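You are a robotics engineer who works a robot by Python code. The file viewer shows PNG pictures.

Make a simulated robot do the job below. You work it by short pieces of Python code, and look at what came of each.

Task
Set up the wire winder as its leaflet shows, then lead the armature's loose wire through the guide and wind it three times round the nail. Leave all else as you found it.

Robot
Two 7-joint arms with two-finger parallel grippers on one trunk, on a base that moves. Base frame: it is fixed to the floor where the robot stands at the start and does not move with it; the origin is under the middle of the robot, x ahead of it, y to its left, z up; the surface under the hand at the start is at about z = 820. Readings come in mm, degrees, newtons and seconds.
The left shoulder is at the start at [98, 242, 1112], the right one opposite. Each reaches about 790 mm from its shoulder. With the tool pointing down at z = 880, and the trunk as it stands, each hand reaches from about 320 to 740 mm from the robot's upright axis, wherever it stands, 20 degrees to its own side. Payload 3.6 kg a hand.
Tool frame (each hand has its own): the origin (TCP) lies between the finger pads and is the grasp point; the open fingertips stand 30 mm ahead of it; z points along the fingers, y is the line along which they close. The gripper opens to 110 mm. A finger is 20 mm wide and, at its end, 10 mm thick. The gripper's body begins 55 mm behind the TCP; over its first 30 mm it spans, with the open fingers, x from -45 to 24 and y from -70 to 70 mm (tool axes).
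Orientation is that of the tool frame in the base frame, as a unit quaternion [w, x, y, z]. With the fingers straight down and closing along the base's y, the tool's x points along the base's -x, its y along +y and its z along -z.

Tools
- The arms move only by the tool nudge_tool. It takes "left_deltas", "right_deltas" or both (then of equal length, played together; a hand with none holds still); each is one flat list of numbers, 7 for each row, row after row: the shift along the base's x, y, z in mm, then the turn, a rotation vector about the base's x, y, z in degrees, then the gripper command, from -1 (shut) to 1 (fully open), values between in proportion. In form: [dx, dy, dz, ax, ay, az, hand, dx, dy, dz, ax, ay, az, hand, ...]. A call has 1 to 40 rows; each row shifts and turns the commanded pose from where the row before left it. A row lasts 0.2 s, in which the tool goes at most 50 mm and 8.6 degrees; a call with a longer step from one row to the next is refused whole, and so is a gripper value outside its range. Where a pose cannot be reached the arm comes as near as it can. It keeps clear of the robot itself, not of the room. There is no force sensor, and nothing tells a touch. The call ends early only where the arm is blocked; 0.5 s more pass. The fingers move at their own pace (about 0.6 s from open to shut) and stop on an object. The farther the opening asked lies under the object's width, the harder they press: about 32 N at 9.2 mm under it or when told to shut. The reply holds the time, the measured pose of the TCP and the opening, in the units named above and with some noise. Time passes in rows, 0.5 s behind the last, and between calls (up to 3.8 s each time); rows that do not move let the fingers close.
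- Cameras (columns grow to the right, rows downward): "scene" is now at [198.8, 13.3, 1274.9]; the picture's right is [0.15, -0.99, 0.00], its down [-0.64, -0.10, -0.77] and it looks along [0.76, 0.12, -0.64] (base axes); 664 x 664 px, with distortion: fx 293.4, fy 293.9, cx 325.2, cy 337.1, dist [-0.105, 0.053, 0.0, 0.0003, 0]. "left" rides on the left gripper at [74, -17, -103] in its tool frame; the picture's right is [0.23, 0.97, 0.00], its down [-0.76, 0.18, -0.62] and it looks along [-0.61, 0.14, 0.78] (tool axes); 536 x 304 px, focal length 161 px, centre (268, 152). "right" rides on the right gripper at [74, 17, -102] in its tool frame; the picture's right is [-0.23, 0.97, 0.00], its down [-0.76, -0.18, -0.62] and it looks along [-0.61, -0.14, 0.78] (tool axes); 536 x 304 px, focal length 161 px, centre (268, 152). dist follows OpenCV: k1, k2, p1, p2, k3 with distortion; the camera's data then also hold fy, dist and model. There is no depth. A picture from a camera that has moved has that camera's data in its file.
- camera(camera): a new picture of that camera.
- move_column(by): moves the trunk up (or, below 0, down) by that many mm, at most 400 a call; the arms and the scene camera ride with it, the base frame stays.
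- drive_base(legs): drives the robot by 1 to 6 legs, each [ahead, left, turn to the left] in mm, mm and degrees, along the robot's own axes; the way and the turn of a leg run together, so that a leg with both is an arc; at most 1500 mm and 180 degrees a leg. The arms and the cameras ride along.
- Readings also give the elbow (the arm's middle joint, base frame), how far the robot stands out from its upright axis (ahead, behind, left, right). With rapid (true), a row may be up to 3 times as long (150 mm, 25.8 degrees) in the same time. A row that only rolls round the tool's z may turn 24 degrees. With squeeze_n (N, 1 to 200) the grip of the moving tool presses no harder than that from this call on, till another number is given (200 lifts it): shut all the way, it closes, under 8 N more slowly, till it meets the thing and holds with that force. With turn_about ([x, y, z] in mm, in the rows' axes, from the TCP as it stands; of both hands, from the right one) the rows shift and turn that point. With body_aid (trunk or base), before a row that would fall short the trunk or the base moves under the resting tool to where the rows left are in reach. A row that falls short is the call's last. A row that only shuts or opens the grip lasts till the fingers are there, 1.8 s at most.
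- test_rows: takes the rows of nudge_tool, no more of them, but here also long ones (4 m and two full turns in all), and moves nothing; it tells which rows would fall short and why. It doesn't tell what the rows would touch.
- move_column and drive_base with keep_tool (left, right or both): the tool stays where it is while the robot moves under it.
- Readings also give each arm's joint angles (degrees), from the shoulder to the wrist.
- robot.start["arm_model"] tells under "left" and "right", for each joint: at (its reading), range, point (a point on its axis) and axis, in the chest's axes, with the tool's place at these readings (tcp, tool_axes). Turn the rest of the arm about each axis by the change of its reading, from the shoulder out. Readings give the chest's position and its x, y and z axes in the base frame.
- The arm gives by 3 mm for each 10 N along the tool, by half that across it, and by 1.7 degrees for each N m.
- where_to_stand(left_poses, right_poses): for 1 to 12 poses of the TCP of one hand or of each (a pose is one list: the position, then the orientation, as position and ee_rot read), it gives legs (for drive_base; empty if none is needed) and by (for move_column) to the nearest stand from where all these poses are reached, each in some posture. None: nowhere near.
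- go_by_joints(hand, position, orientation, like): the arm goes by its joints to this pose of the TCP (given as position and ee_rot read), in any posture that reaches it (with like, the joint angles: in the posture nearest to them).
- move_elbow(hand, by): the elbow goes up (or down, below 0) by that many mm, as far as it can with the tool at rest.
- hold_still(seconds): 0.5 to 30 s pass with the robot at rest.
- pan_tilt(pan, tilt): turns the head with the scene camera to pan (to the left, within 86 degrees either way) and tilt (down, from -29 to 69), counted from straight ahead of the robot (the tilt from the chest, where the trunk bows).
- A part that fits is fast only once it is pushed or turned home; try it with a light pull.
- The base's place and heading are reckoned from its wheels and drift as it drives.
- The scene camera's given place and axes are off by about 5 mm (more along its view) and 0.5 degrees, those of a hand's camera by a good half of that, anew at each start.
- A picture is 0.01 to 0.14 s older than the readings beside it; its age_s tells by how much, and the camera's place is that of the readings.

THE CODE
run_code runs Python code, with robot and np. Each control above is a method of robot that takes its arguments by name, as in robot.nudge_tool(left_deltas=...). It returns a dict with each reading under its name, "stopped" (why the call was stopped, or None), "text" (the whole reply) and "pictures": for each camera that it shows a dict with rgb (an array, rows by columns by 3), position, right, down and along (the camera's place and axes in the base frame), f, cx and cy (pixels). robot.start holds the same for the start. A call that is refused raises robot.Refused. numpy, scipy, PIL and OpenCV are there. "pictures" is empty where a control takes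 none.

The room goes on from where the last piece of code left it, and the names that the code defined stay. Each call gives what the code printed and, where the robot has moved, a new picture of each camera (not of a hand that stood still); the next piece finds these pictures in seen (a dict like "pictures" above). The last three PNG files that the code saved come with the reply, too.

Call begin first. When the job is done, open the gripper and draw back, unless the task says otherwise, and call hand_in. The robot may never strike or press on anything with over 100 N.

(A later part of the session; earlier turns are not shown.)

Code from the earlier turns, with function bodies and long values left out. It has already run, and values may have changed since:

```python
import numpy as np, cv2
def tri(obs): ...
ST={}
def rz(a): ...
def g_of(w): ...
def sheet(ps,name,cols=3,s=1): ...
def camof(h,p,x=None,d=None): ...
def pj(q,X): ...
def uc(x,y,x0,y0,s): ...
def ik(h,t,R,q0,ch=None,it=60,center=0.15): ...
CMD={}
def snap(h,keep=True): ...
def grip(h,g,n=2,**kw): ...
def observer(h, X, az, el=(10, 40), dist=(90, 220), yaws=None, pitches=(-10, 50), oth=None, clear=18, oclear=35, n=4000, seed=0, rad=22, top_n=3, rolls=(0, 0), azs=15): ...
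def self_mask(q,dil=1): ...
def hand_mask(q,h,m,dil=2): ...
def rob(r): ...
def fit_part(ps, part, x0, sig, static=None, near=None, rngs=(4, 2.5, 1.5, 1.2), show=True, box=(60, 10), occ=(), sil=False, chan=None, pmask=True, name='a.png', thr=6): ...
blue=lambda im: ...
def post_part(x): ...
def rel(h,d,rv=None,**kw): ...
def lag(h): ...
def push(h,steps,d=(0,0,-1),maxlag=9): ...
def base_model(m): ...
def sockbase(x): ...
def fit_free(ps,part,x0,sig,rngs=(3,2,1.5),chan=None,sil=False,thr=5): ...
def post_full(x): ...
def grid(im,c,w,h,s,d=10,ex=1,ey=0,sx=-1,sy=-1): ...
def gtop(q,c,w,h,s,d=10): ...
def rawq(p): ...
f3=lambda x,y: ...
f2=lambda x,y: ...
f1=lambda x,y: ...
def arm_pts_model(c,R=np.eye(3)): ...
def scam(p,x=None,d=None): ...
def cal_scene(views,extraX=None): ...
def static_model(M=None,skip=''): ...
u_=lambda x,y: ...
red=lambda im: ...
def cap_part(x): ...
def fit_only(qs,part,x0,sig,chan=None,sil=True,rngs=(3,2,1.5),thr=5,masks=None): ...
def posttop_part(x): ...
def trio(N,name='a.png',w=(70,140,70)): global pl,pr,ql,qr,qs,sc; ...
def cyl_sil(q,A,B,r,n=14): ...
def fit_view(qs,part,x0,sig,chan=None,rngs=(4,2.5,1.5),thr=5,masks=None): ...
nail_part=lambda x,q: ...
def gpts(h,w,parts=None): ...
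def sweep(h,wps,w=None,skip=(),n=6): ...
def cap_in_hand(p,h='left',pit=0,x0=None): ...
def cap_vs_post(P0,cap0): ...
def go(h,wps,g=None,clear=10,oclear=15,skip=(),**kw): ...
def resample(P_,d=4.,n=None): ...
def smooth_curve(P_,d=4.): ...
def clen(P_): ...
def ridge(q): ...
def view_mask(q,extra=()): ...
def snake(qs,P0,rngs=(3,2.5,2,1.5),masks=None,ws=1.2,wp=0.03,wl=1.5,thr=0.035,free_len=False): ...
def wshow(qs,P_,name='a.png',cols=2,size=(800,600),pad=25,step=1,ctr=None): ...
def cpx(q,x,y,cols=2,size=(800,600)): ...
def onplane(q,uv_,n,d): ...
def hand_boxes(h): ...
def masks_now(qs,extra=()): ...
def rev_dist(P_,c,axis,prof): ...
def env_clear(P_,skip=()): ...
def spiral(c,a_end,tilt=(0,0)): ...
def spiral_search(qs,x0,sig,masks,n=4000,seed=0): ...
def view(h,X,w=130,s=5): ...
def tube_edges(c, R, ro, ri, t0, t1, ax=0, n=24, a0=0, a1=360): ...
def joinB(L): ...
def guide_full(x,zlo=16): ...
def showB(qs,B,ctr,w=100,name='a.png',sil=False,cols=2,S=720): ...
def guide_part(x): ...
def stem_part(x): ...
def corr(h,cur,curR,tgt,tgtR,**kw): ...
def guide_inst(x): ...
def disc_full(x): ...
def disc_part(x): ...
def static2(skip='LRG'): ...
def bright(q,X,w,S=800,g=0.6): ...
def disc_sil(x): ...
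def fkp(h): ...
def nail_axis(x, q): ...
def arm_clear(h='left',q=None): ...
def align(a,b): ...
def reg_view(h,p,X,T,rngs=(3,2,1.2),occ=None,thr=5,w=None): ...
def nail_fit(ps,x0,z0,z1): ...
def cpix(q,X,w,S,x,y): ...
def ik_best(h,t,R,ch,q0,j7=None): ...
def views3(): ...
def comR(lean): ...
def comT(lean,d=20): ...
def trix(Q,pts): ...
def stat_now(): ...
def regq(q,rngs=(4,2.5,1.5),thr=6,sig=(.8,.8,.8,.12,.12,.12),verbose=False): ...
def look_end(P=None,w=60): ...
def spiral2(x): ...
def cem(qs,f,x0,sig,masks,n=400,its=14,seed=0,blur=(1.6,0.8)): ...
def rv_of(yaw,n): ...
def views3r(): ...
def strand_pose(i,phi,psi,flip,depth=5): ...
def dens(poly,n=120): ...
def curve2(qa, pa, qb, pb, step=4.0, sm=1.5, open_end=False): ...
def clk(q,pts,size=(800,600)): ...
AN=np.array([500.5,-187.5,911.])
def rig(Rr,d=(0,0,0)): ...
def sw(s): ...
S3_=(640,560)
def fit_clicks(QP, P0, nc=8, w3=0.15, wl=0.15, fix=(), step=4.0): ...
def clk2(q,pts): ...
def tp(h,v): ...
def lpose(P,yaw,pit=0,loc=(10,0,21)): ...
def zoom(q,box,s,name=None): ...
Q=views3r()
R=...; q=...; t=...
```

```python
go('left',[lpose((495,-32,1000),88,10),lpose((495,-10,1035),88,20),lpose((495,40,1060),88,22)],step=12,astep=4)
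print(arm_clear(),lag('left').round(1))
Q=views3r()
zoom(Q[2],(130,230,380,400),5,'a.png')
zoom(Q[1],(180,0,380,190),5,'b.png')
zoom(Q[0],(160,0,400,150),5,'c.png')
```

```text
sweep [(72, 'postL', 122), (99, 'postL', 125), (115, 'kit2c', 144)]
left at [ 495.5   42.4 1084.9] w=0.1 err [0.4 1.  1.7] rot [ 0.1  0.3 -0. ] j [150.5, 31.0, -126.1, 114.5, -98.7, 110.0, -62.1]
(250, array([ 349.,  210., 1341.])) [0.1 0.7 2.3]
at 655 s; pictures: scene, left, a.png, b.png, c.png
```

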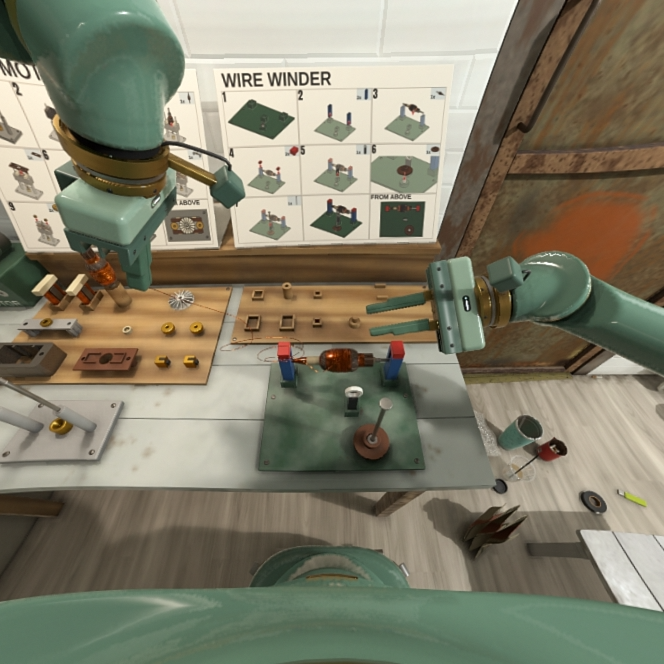

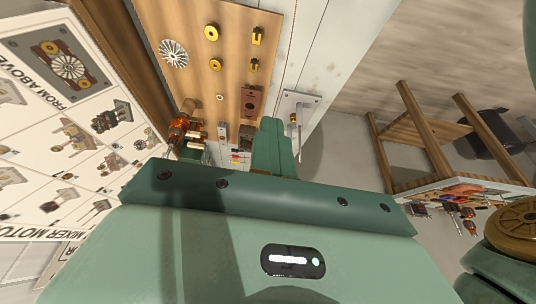

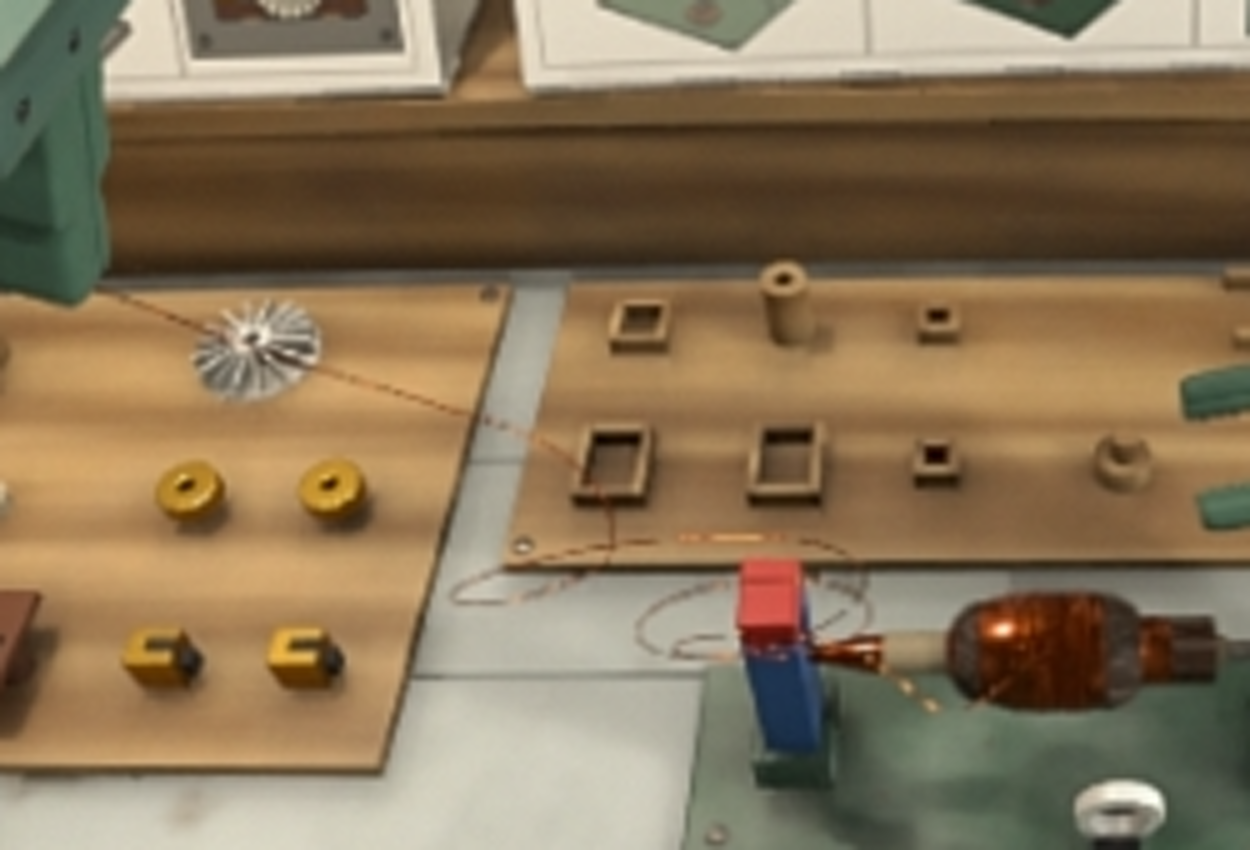

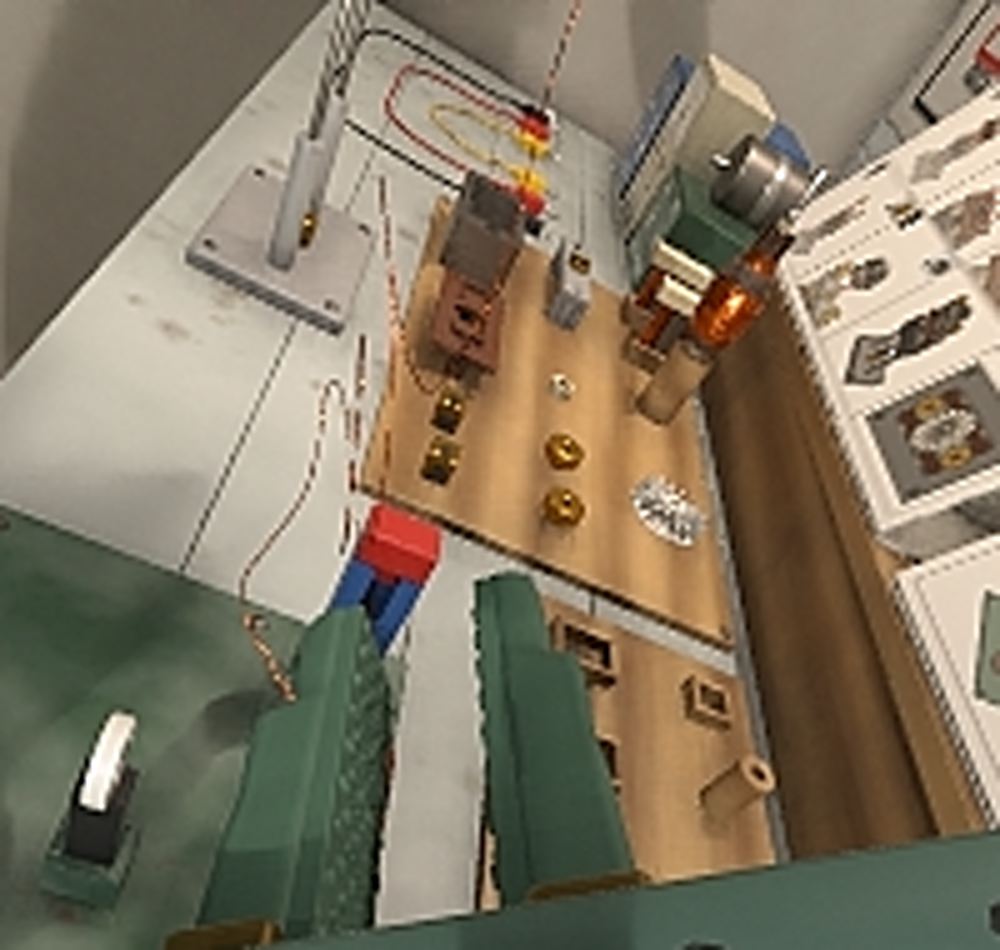

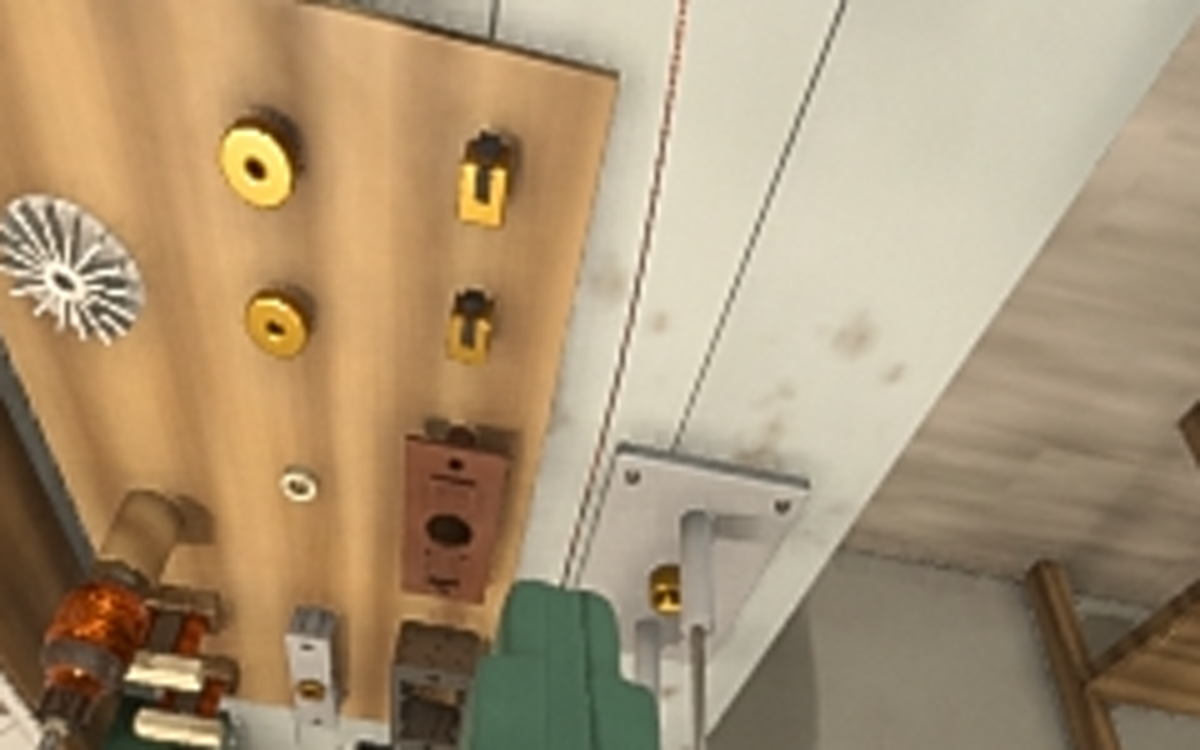

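```python
QA=[Q[2],Q[1],Q[0]]
o1=observer('right',(475,-90,975),45,el=(15,35),dist=(170,240),rad=70,pitches=(0,60),rolls=(-30,30),n=20000,clear=25)
o2=observer('right',(475,-90,975),135,el=(15,35),dist=(170,240),rad=70,pitches=(0,60),rolls=(-30,30),n=20000,clear=25)
print(ST['right_joint angles'])
```

```text
1.54 [ 347. -126. 1014.] [-235.   23.   -4.] [ 97. 100.] env 82 nailh oth 85 [ 101.   15.  -79.  127. -109.   90.  141.]
1.51 [ 337.  -76. 1025.] [-264.   33.   -0.] [ 89. 109.] env 82 nailh oth 84 [  77.    2.  -63.  129. -145.  115.  161.]
1.46 [ 320. -134. 1009.] [-234.   11.   -7.] [82. 94.] env 99 nailh oth 112 [ 102.    7.  -79.  132. -121.  104.  147.]
1.48 [ 470. -248. 1000.] [-159.   31.  -21.] [87. 87.] env 36 postR oth 109 [107.  27. -96.  95. -85. 112.  14.]
1.46 [ 517. -216. 1008.] [-139.   32.  -19.] [112.  85.] env 44 postR oth 66 [ 115.    7. -110.   70.  -88.  129.  -24.]
1.45 [ 460. -226. 1035.] [-174.   37.   -4.] [99. 91.] env 69 nailh oth 58 [ 115.   19. -100.   90.  -82.  120.   24.]
[60.6, 55.3, -59.0, 119.1, -66.6, 46.8, -109.4]
at 655 s; pictures: none, as the robot has not moved
```

```python
t,R,a=o2[0]
go('right',[((490,-270,1040),None),(t+[10,-15,30],R)])
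qa=regq(camof('right',snap('right')))
t,R,a=o2[1]
go('right',[(t+[30,-25,10],R)])
qb=regq(camof('right',snap('right')))
sheet([zoom(qa,(0,0,300,200),4),zoom(qb,(0,0,300,200),4)],'a.png',1)
```

```text
sweep [(60, 'postR', 162), (70, 'nailh', 111)]
right at [ 480.3 -265.2 1029.8] w=18.1 err [ 0.1 -2.2  0.2] rot [ 0.2  0.1 -0. ] j [107.3, 29.0, -91.3, 92.8, -89.1, 120.6, 9.8]
sweep [(65, 'postR', 95)]
right at [ 546.5 -245.1 1016.2] w=18.1 err [-0.8 -3.7 -1.5] rot [ 0.   0.  -0.3] j [114.7, 8.1, -109.8, 62.9, -97.0, 138.0, -35.9]
at 661 s; pictures: scene, right, a.png
```

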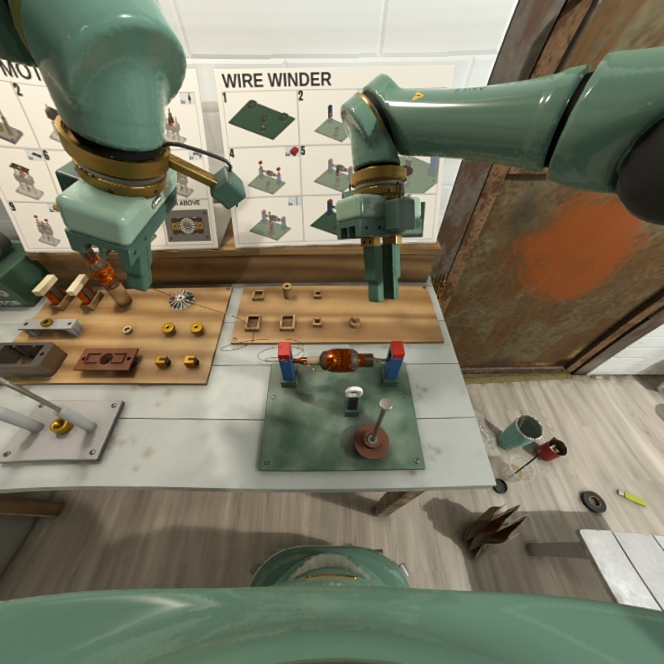

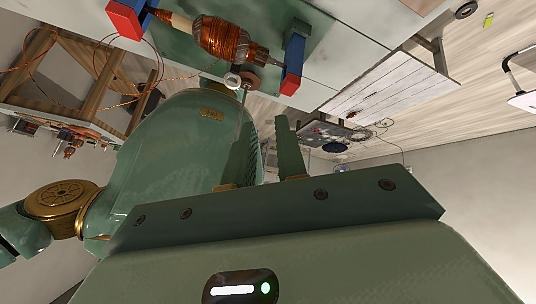

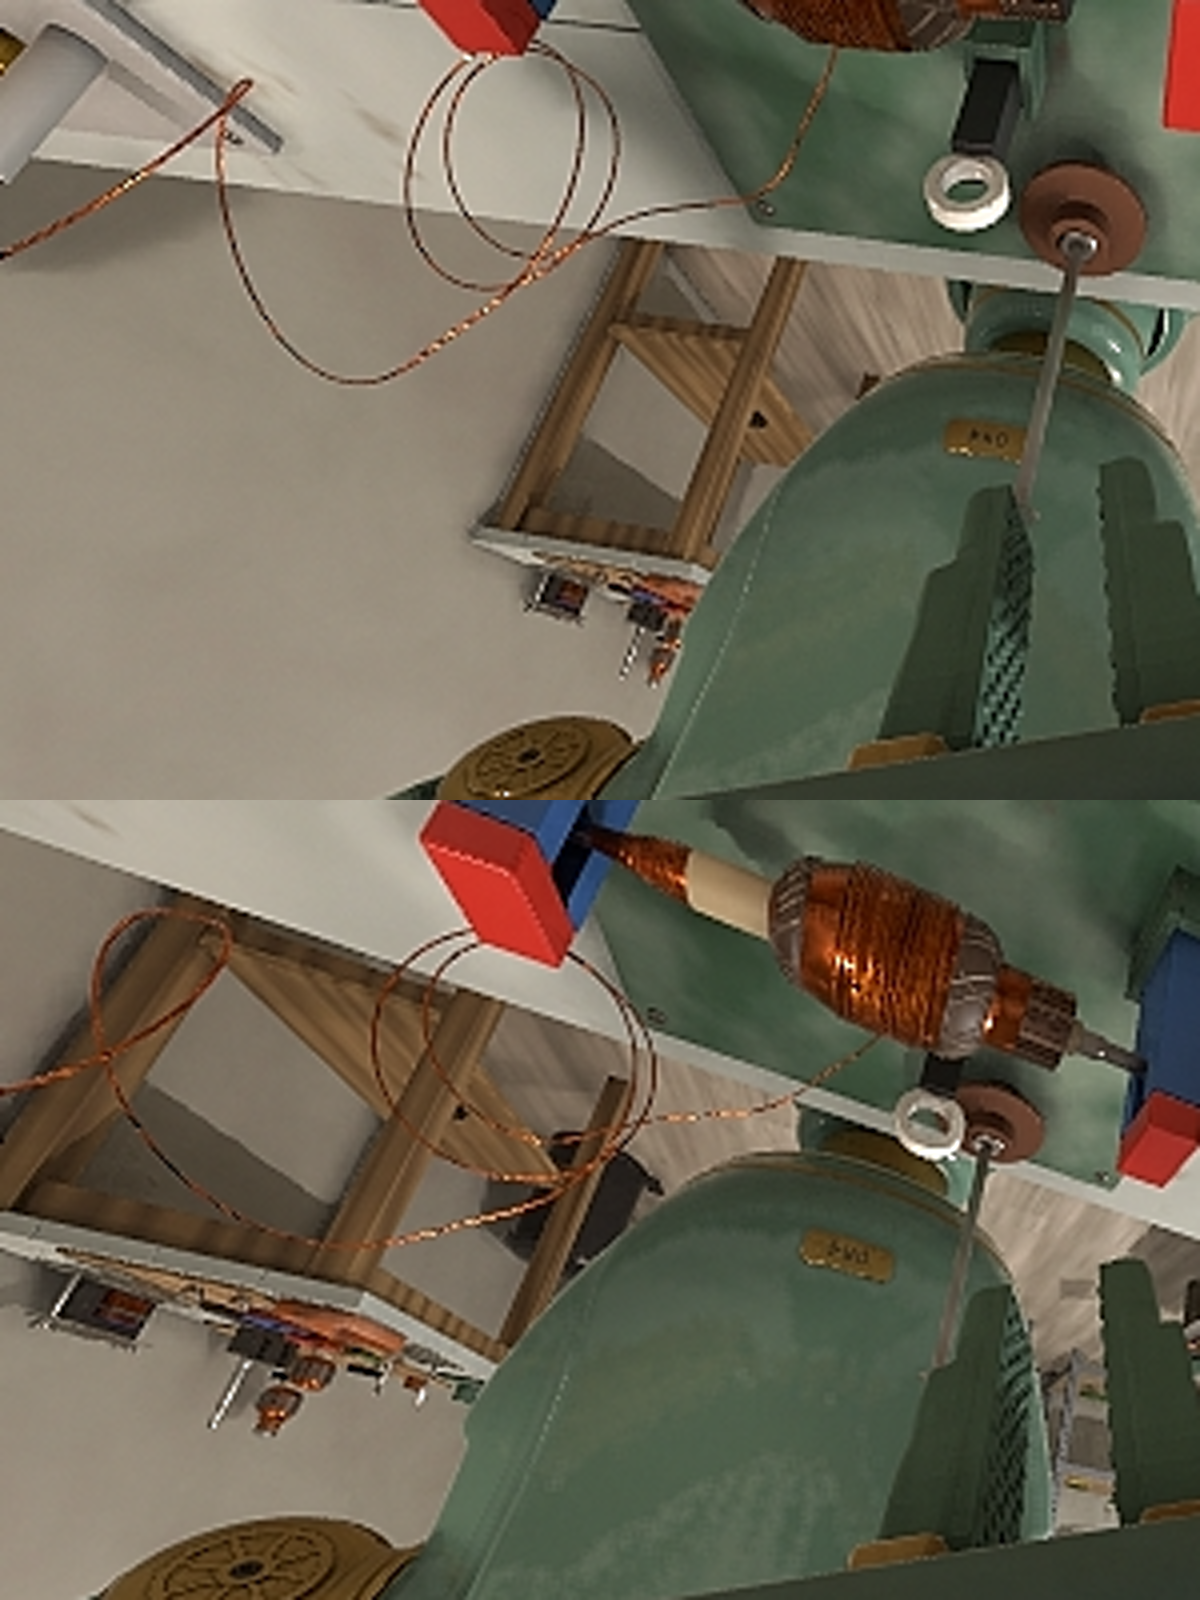

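```python
def Z(pts,x0,y0,s,ox=0,oy=0): return [uc(x-ox,y-oy,x0,y0,s) for x,y in pts]
ca=Z([(0,256),(60,222),(120,188),(180,145),(225,110),(250,85),(243,80),(225,105),(219,150),(225,220),(250,290),(295,352),(350,382),(400,370),(450,335),(500,297),(545,255),(572,195),(583,130),(570,75),(540,48)],0,0,4)
cb=Z([(0,1092),(50,1075),(105,1057),(160,1025),(210,985),(230,945),(210,918),(160,912),(115,930),(95,985),(105,1055),(140,1120),(200,1187),(270,1232),(350,1247),(430,1235),(500,1212),(570,1185),(620,1140),(652,1070),(635,1000),(570,950)],0,0,4,0,800)
cs=Z([(105,290),(200,330),(320,370),(430,402),(520,430),(580,468),(610,510),(608,555),(570,582),(510,600),(460,600),(462,585),(530,562),(620,545),(720,537),(810,542),(860,570),(860,600),(830,622)],130,230,5)
qs_=QA[0]
for i,j in [(2,3),(3,4),(4,5),(5,6),(6,7),(7,9),(8,10),(9,11),(10,12),(11,13),(12,14),(13,15),(14,16),(15,17),(16,18),(18,19),(19,20),(20,21)]:
    X,e=tri([(qa,*ca[i]),(qb,*cb[j])]);print(i,j,X.round(0),e,(pj(qs_,X[None])[0]-[130,230]).round(0)*5)
```

```text
2 3 [502. -67. 982.] [array([ 2.8, -5.9]), array([-4.1,  5.6])] [615. 435.]
3 4 [500. -68. 968.] [array([ 2.2, -4.7]), array([-3.4,  4.3])] [625. 480.]
4 5 [495. -63. 954.] [array([ 1.6, -3.3]), array([-2.6,  3. ])] [615. 520.]
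5 6 [489. -52. 942.] [array([ 0.3, -0.5]), array([-0.5,  0.5])] [580. 565.]
6 7 [486. -42. 940.] [array([-1.3,  1.7]), array([ 2. , -1.5])] [545. 580.]
7 9 [490. -48. 958.] [array([-7.7,  5.7]), array([10.9, -5.2])] [555. 530.]
8 10 [492. -57. 973.] [array([-8.8,  6.1]), array([11.8, -5.9])] [575. 490.]
9 11 [486. -60. 985.] [array([-5.7,  4.7]), array([ 7.4, -4.7])] [575. 480.]
10 12 [480. -68. 996.] [array([-3.2,  3.1]), array([ 3.9, -3.2])] [595. 465.]
11 13 [ 472.  -75. 1003.] [array([-0.6,  0.8]), array([ 0.8, -0.8])] [610. 470.]
12 14 [ 468.  -86. 1003.] [array([ 1. , -1.6]), array([-1.2,  1.5])] [650. 485.]
13 15 [ 471. -101.  998.] [array([ 1.7, -3.1]), array([-2. ,  2.9])] [715. 490.]
14 16 [ 475. -114.  989.] [array([ 1.8, -3.3]), array([-2.1,  2.9])] [775. 500.]
15 17 [ 480. -128.  980.] [array([ 2. , -4.1]), array([-2.4,  3.4])] [830. 510.]
16 18 [ 482. -134.  966.] [array([ 2.4, -5.7]), array([-3.1,  4.6])] [860. 535.]
18 19 [ 490. -139.  944.] [array([ 0.5, -1. ]), array([-0.7,  0.7])] [885. 560.]
19 20 [ 491. -130.  927.] [array([ 1. , -2.1]), array([-1.4,  1.5])] [855. 595.]
20 21 [ 484. -110.  913.] [array([ 0.3, -0.6]), array([-0.4,  0.4])] [790. 640.]
at 661 s; pictures: none, as the robot has not moved
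```

```python
EXl=tp('left',(10,0,21))
P0=np.array([EXl,(497,0,1037),(497,-40,1005),(495,-62,975),(488,-58,948),(482,-38,938),(478,-18,950),(474,-14,975),(472,-35,998),(470,-70,1003),(474,-105,990),(480,-130,965),(486,-130,935),(484,-108,915)],float)
W1=fit_clicks([(qa,ca),(qb,cb),(qs_,cs)],resample(P0,4),nc=20,fix=[(0,EXl,1.)])
wshow([qa,qb,qs_],W1,cols=3,size=S3_)
for i in range(0,len(W1),5): print(i*4+18,W1[i].round(0))
```

```text
rms 1.51 len 456.0
18 [ 495.   41. 1060.]
38 [ 484.   32. 1047.]
58 [ 485.   16. 1036.]
78 [ 488.   -1. 1025.]
98 [ 490.  -17. 1013.]
118 [ 494.  -34. 1003.]
138 [495. -50. 991.]
158 [494. -59. 974.]
178 [492. -62. 954.]
198 [489. -49. 942.]
218 [479. -32. 945.]
238 [475. -16. 956.]
258 [475. -11. 974.]
278 [472. -23. 987.]
298 [469. -42. 984.]
318 [465. -58. 996.]
338 [ 462.  -76. 1001.]
358 [464. -94. 994.]
378 [ 469. -110.  984.]
398 [ 475. -125.  972.]
418 [ 482. -134.  956.]
438 [ 488. -135.  937.]
458 [ 490. -124.  921.]
at 661 s; pictures: a.png
```

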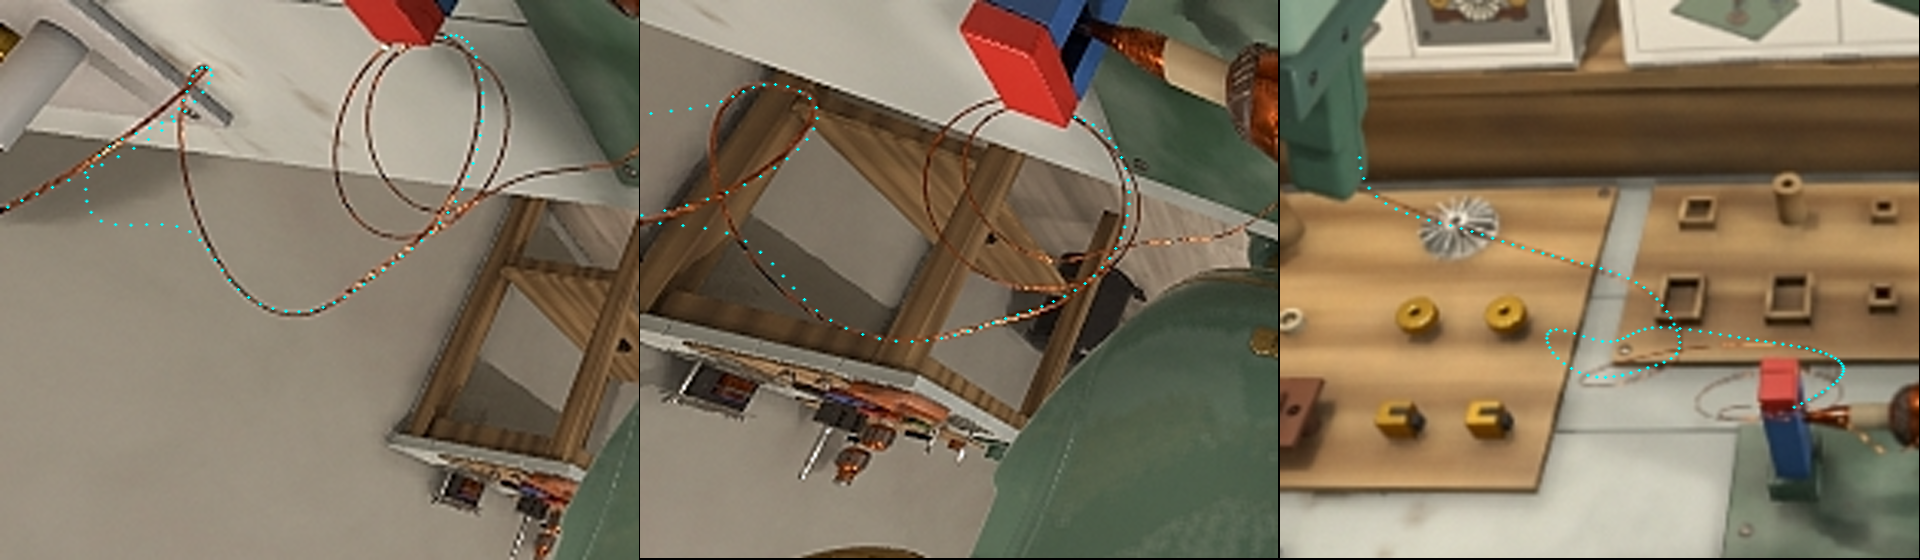

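```python
Wa=curve2(qa,ca[4:],qb,cb[4:]);print(Wa[::4].round(0))
Wb=curve2(qs_,cs[5:],qb,cb[3:]);print(Wb[::4].round(0))
P0=resample(np.vstack([EXl,(493,-20,1012),Wb]),4)
W1=fit_clicks([(qa,ca),(qb,cb),(qs_,cs)],P0,nc=20,fix=[(0,EXl,.3)])
wshow([qa,qb,qs_],W1,cols=3,size=S3_)
for i in range(0,len(W1),5): print(i*4+18,W1[i].round(0))
```

```text
match cost 0.51 (119, 119)
[[ 495.  -63.  958.]
 [ 490.  -54.  946.]
 [ 485.  -40.  943.]
 [ 476.  -28.  949.]
 [ 468.  -26.  962.]
 [ 463.  -31.  976.]
 [ 458.  -41.  987.]
 [ 454.  -54.  996.]
 [ 458.  -69. 1000.]
 [ 461.  -84.  998.]
 [ 466.  -98.  992.]
 [ 471. -111.  985.]
 [ 476. -124.  976.]
 [ 480. -133.  964.]
 [ 488. -139.  952.]
 [ 497. -139.  939.]
 [ 495. -128.  929.]
 [ 489. -117.  919.]]
match cost 0.92 (119, 119)
[[ 496.  -59.  973.]
 [ 494.  -62.  958.]
 [ 489.  -56.  945.]
 [ 484.  -42.  939.]
 [ 476.  -29.  942.]
 [ 469.  -24.  954.]
 [ 465.  -30.  969.]
 [ 458.  -37.  981.]
 [ 452.  -46.  992.]
 [ 449.  -61.  998.]
 [ 453.  -76.  998.]
 [ 459.  -91.  994.]
 [ 465. -104.  987.]
 [ 471. -117.  980.]
 [ 475. -128.  969.]
 [ 478. -133.  954.]
 [ 482. -133.  939.]
 [ 487. -128.  925.]]
rms 0.65 len 445.0
18 [ 495.   40. 1060.]
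38 [ 481.   31. 1050.]
58 [ 483.   15. 1038.]
78 [ 487.   -0. 1026.]
98 [ 490.  -16. 1015.]
118 [ 493.  -33. 1004.]
138 [496. -49. 993.]
158 [497. -60. 976.]
178 [495. -64. 957.]
198 [490. -53. 942.]
218 [482. -35. 941.]
238 [472. -25. 953.]
258 [462. -27. 971.]
278 [455. -37. 986.]
298 [451. -54. 996.]
318 [454. -73. 998.]
338 [461. -91. 993.]
358 [ 468. -108.  985.]
378 [ 474. -124.  974.]
398 [ 481. -134.  958.]
418 [ 489. -137.  941.]
438 [ 491. -128.  923.]
458 [ 486. -112.  913.]
at 661 s; pictures: a.png
```

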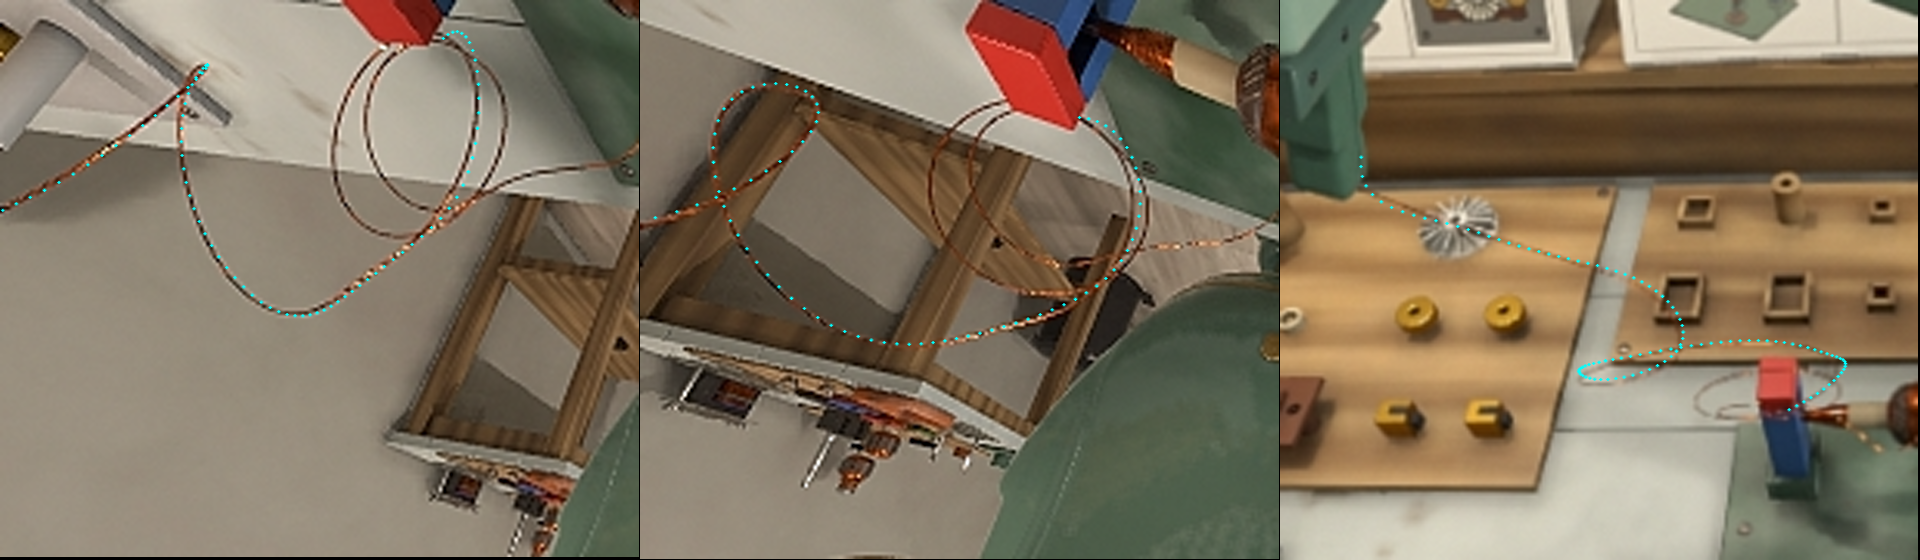

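```python
go('left',[lpose((525,75,1075),80,22)],step=8,astep=4)
print(arm_clear(),lag('left').round(1))
Q=views3r()
zoom(Q[2],(100,230,380,400),4.5,'a.png')
zoom(Q[1],(0,0,300,200),4,'b.png')
```

```text
sweep [(98, 'kit2c', 101)]
left at [ 527.2   76.  1099.7] w=0.1 err [ 1.9 -0.4  1.5] rot [0.2 0.3 0.1] j [148.5, 36.4, -124.8, 110.1, -108.1, 115.0, -78.6]
(244, array([ 345.,  235., 1327.])) [ 1.3 -0.1  2.3]
at 662 s; pictures: scene, left, a.png, b.png
```

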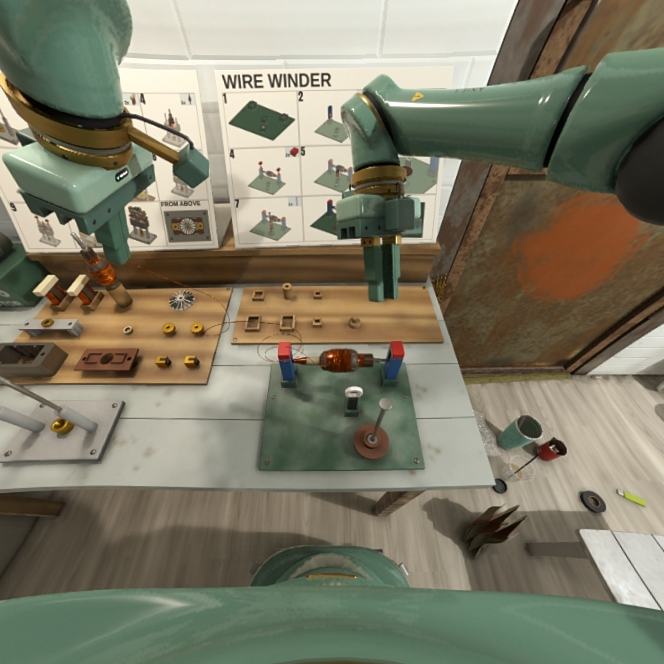

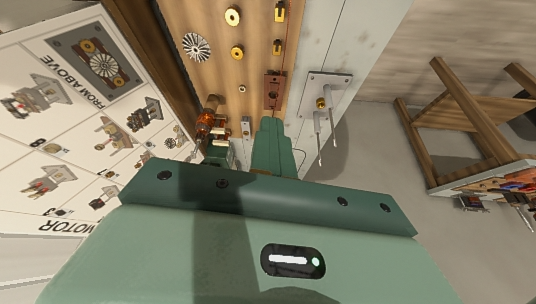

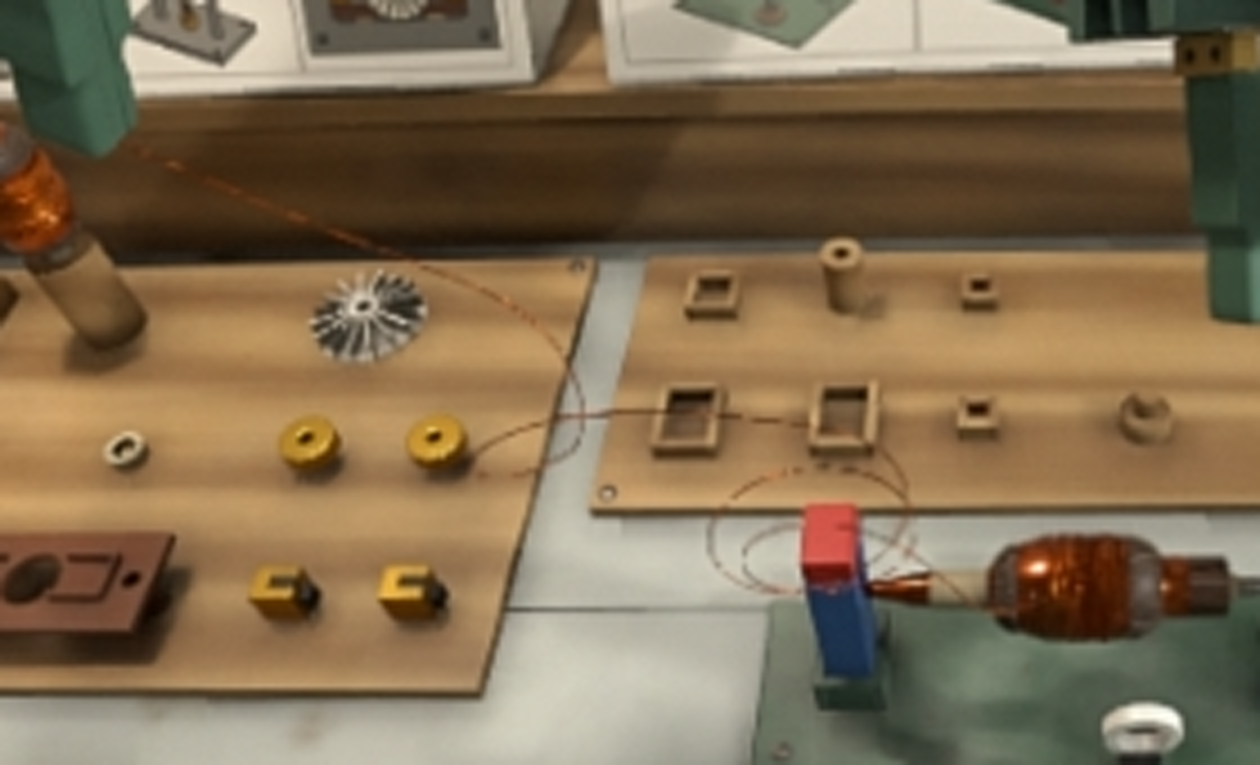

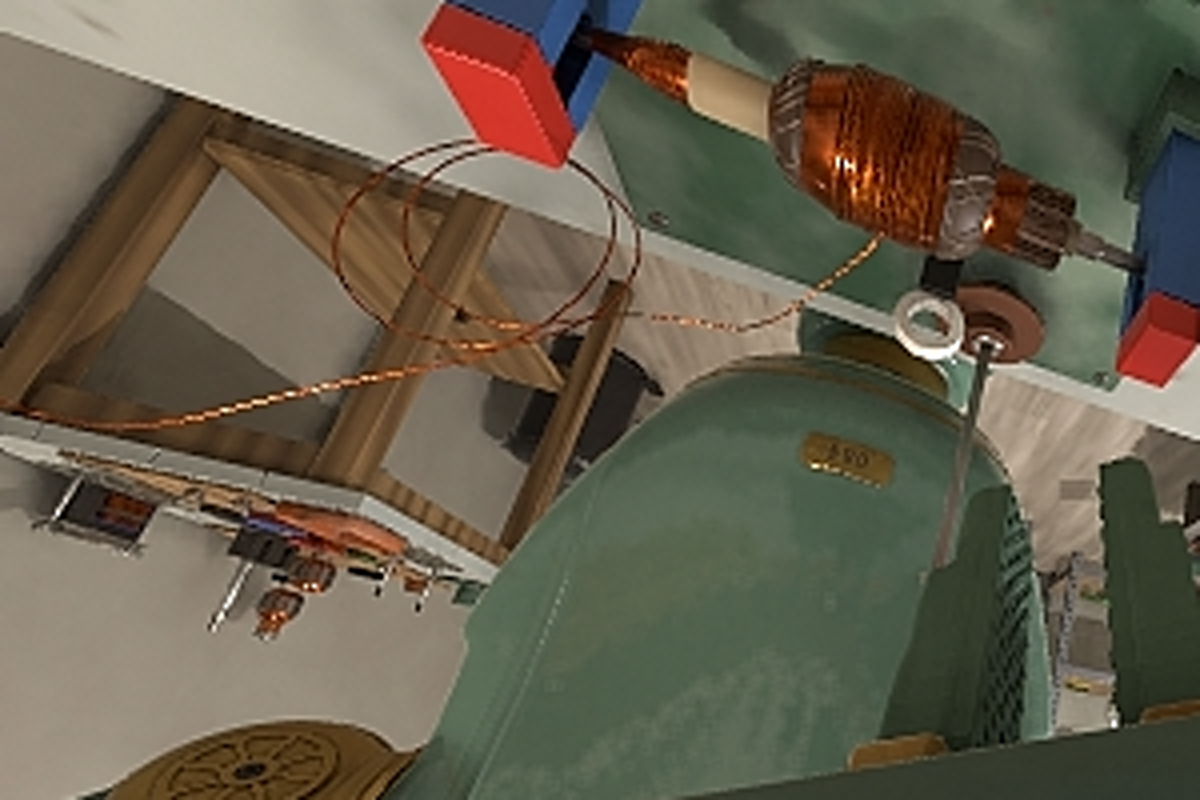

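```python
go('left',[lpose((535,100,1112),80,24)],step=8,astep=4)
print(arm_clear(),lag('left').round(1))
t,R=CMD['right']
go('right',[(t+[-10,20,30],rz(-25)@R)])
Q=views3r()
zoom(Q[2],(70,200,380,400),4,'a.png')
zoom(Q[1],(0,0,300,200),4,'b.png')
```

```text
sweep [(99, 'kit2c', 127)]
left at [ 535.4  101.  1136.2] w=0.1 err [0.3 0.4 0.9] rot [ 0.2  0.3 -0.1] j [150.7, 38.5, -123.1, 105.8, -114.6, 124.8, -90.2]
(245, array([ 335.,  243., 1328.])) [0.2 0.  1.9]
sweep [(73, 'postR', 141)]
right at [ 536.9 -223.8 1046.1] w=18.1 err [-0.4 -2.4 -1.6] rot [0.1 0.3 0.3] j [110.8, 15.8, -95.2, 70.8, -90.4, 127.8, 1.5]
at 665 s; pictures: scene, right, left, a.png, b.png
```

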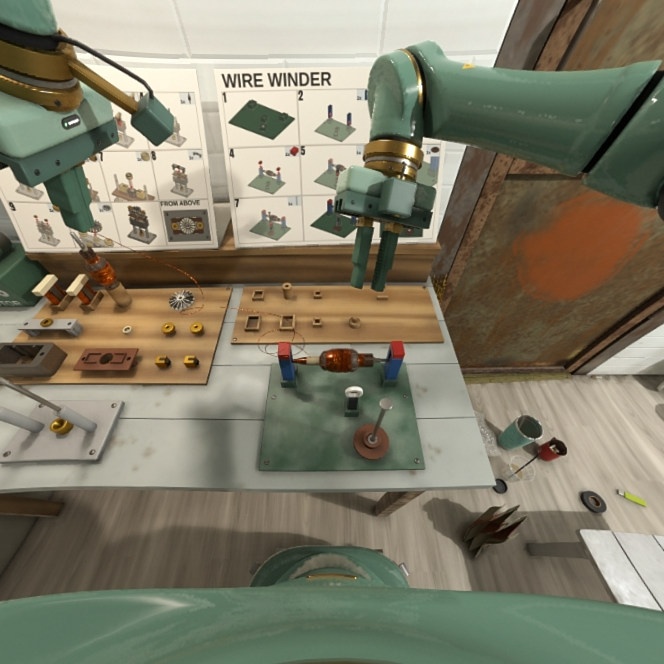

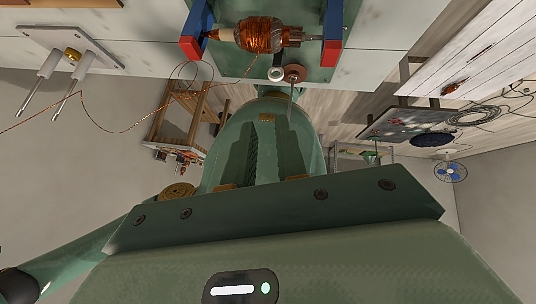

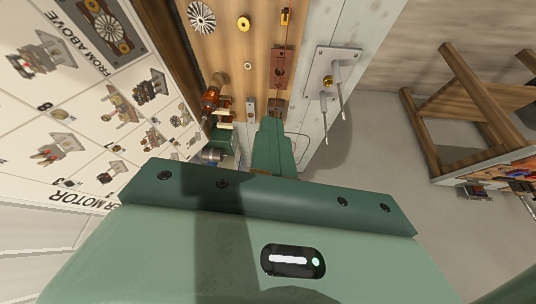

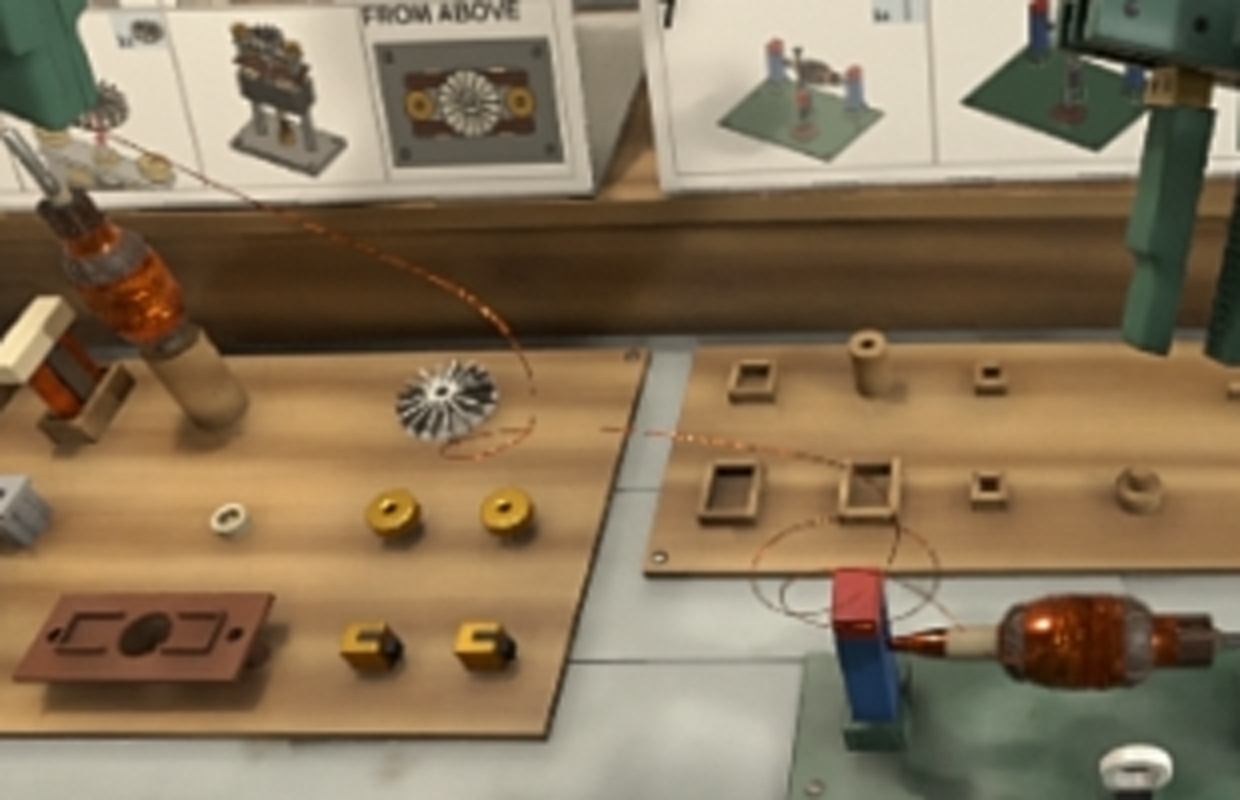

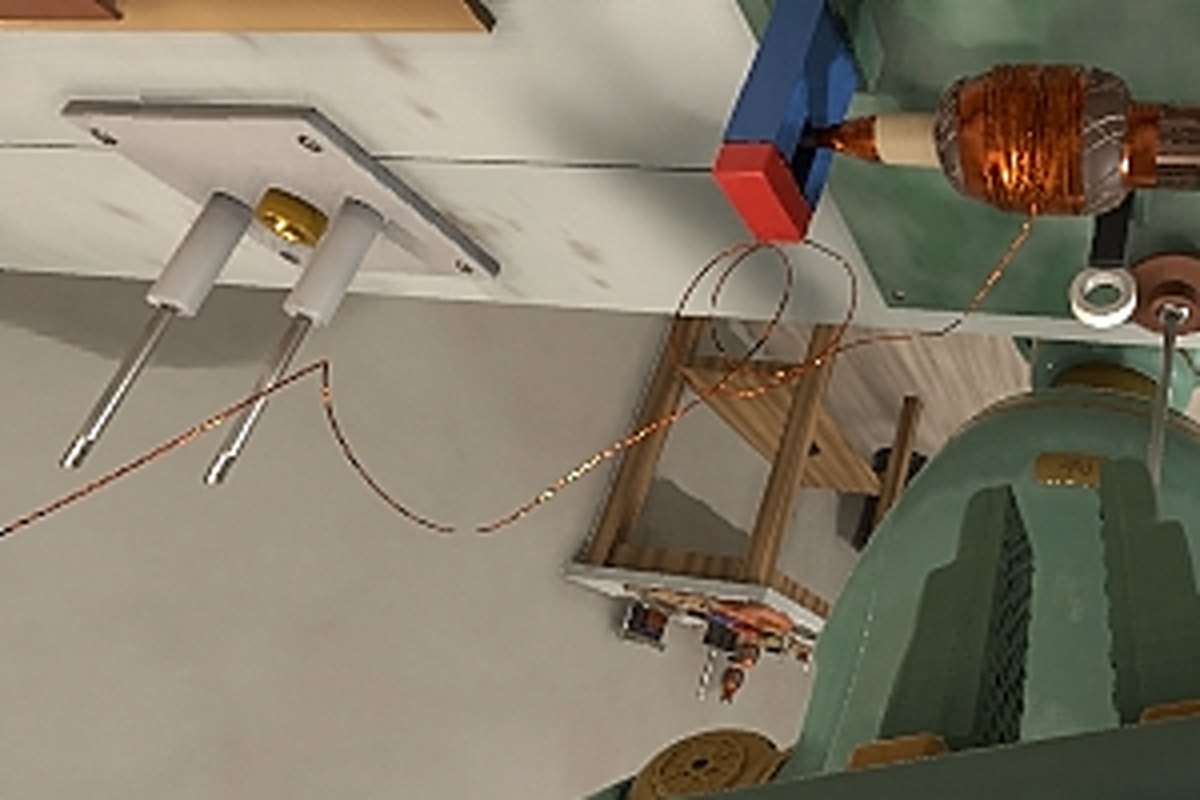

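```python
qa=Q[1];qs_=Q[2]
ca=Z([(0,533),(100,482),(200,430),(280,385),(325,362),(326,395),(345,450),(395,505),(450,530),(490,528),(550,495),(620,450),(700,402),(750,358),(782,310),(790,270),(775,247)],0,0,4)
cs=Z([(100,135),(200,178),(300,218),(400,265),(470,300),(515,345),(533,400),(525,432),(480,456),(445,455),(460,438),(520,428),(610,429),(700,440),(800,454),(850,467),(890,500),(895,545),(880,580)],70,200,4)
t,R=CMD['right']
go('right',[(t+[-75,-10,30],rz(-25)@R)])
qb=regq(camof('right',snap('right')))
zoom(qb,(0,0,300,200),4,'b.png')
Wb=curve2(qs_,cs[2:],qa,ca[1:],open_end=True);print(Wb[::4].round(0))
```

```text
sweep [(86, 'nailh', 143)]
right at [ 460.9 -236.9 1076.9] w=18.1 err [-1.4 -5.5 -0.8] rot [-0.1 -0.2 -0.1] j [104.6, 33.9, -78.1, 103.8, -84.0, 105.9, 54.1]
match cost 2.45 (119, 117)
[[ 524.   45. 1055.]
 [ 526.   31. 1048.]
 [ 528.   17. 1041.]
 [ 527.    5. 1030.]
 [ 522.   -1. 1016.]
 [ 516.    1. 1002.]
 [ 506.   13.  996.]
 [ 496.   22. 1001.]
 [ 490.   15. 1013.]
 [ 484.    4. 1024.]
 [ 478.   -8. 1032.]
 [ 477.  -23. 1032.]
 [ 481.  -39. 1029.]
 [ 485.  -52. 1022.]
 [ 489.  -66. 1014.]
 [ 493.  -80. 1007.]
 [ 497.  -93. 1000.]
 [ 500. -106.  991.]
 [ 502. -117.  979.]
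 [ 501. -121.  964.]
 [ 498. -119.  948.]]
at 667 s; pictures: scene, right, b.png
```

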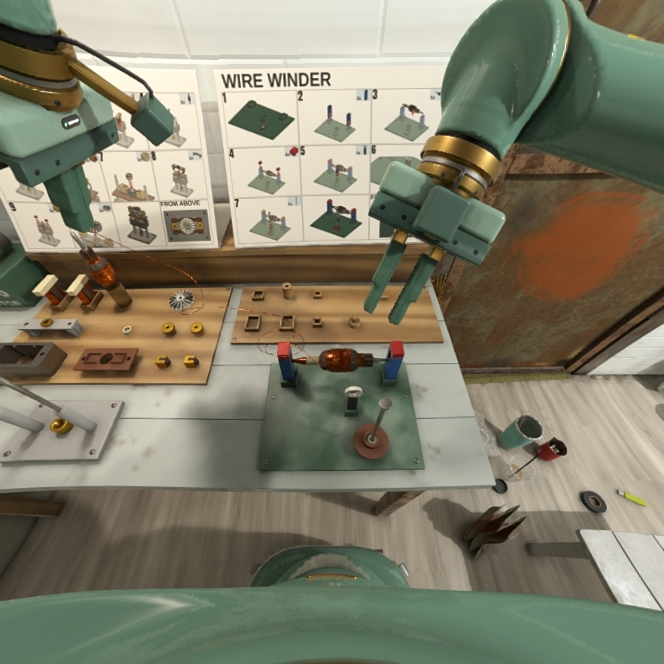

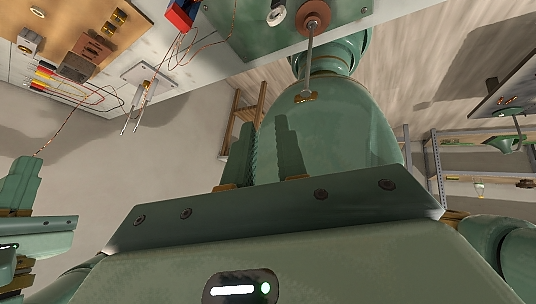

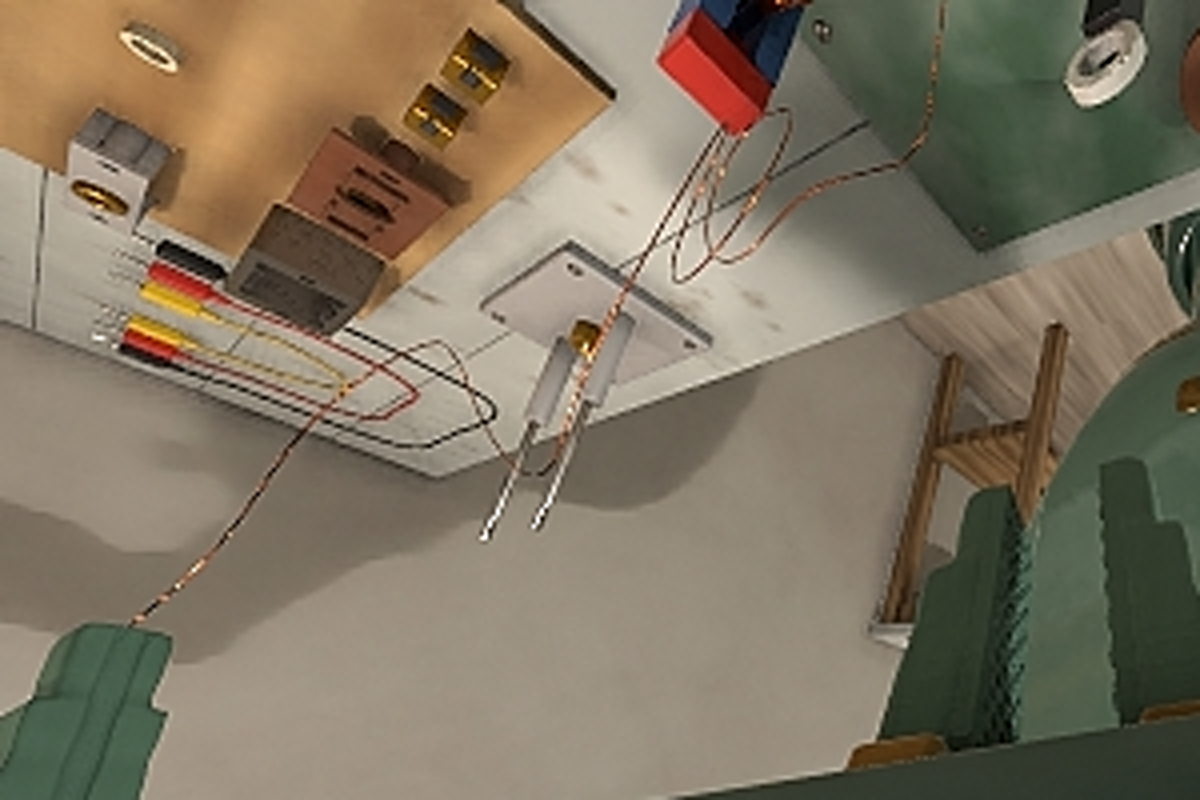

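```python
cb=Z([(135,620),(190,570),(230,532),(270,475),(310,425),(345,388),(400,355),(440,341),(460,365),(480,420),(510,465),(535,474),(555,455),(575,405),(600,335),(640,262),(690,180),(720,130)],0,0,4)
EXl=tp('left',(10,0,21))
W1=fit_clicks([(qa,ca),(qb,cb),(qs_,cs)],resample(np.vstack([EXl,Wb]),4),nc=20,fix=[(0,EXl,.5)])
wshow([qa,qb,qs_],W1,cols=3,size=S3_)
for i in range(0,len(W1),5): print(i*4+18,W1[i].round(0))
```

```text
rms 0.51 len 437.0
18 [ 535.  100. 1112.]
38 [ 531.   96. 1094.]
58 [ 530.   79. 1084.]
78 [ 529.   61. 1076.]
98 [ 528.   44. 1065.]
118 [ 529.   27. 1053.]
138 [ 528.   13. 1040.]
158 [ 525.    1. 1023.]
178 [ 518.   -1. 1005.]
198 [508.  11. 994.]
218 [ 496.   24. 1001.]
238 [ 485.   22. 1017.]
258 [ 477.    7. 1028.]
278 [ 476.  -12. 1032.]
298 [ 479.  -32. 1031.]
318 [ 485.  -50. 1023.]
338 [ 490.  -67. 1014.]
358 [ 496.  -84. 1005.]
378 [ 499. -101.  995.]
398 [ 501. -115.  981.]
418 [ 501. -122.  963.]
438 [ 498. -118.  943.]
at 667 s; pictures: a.png
```

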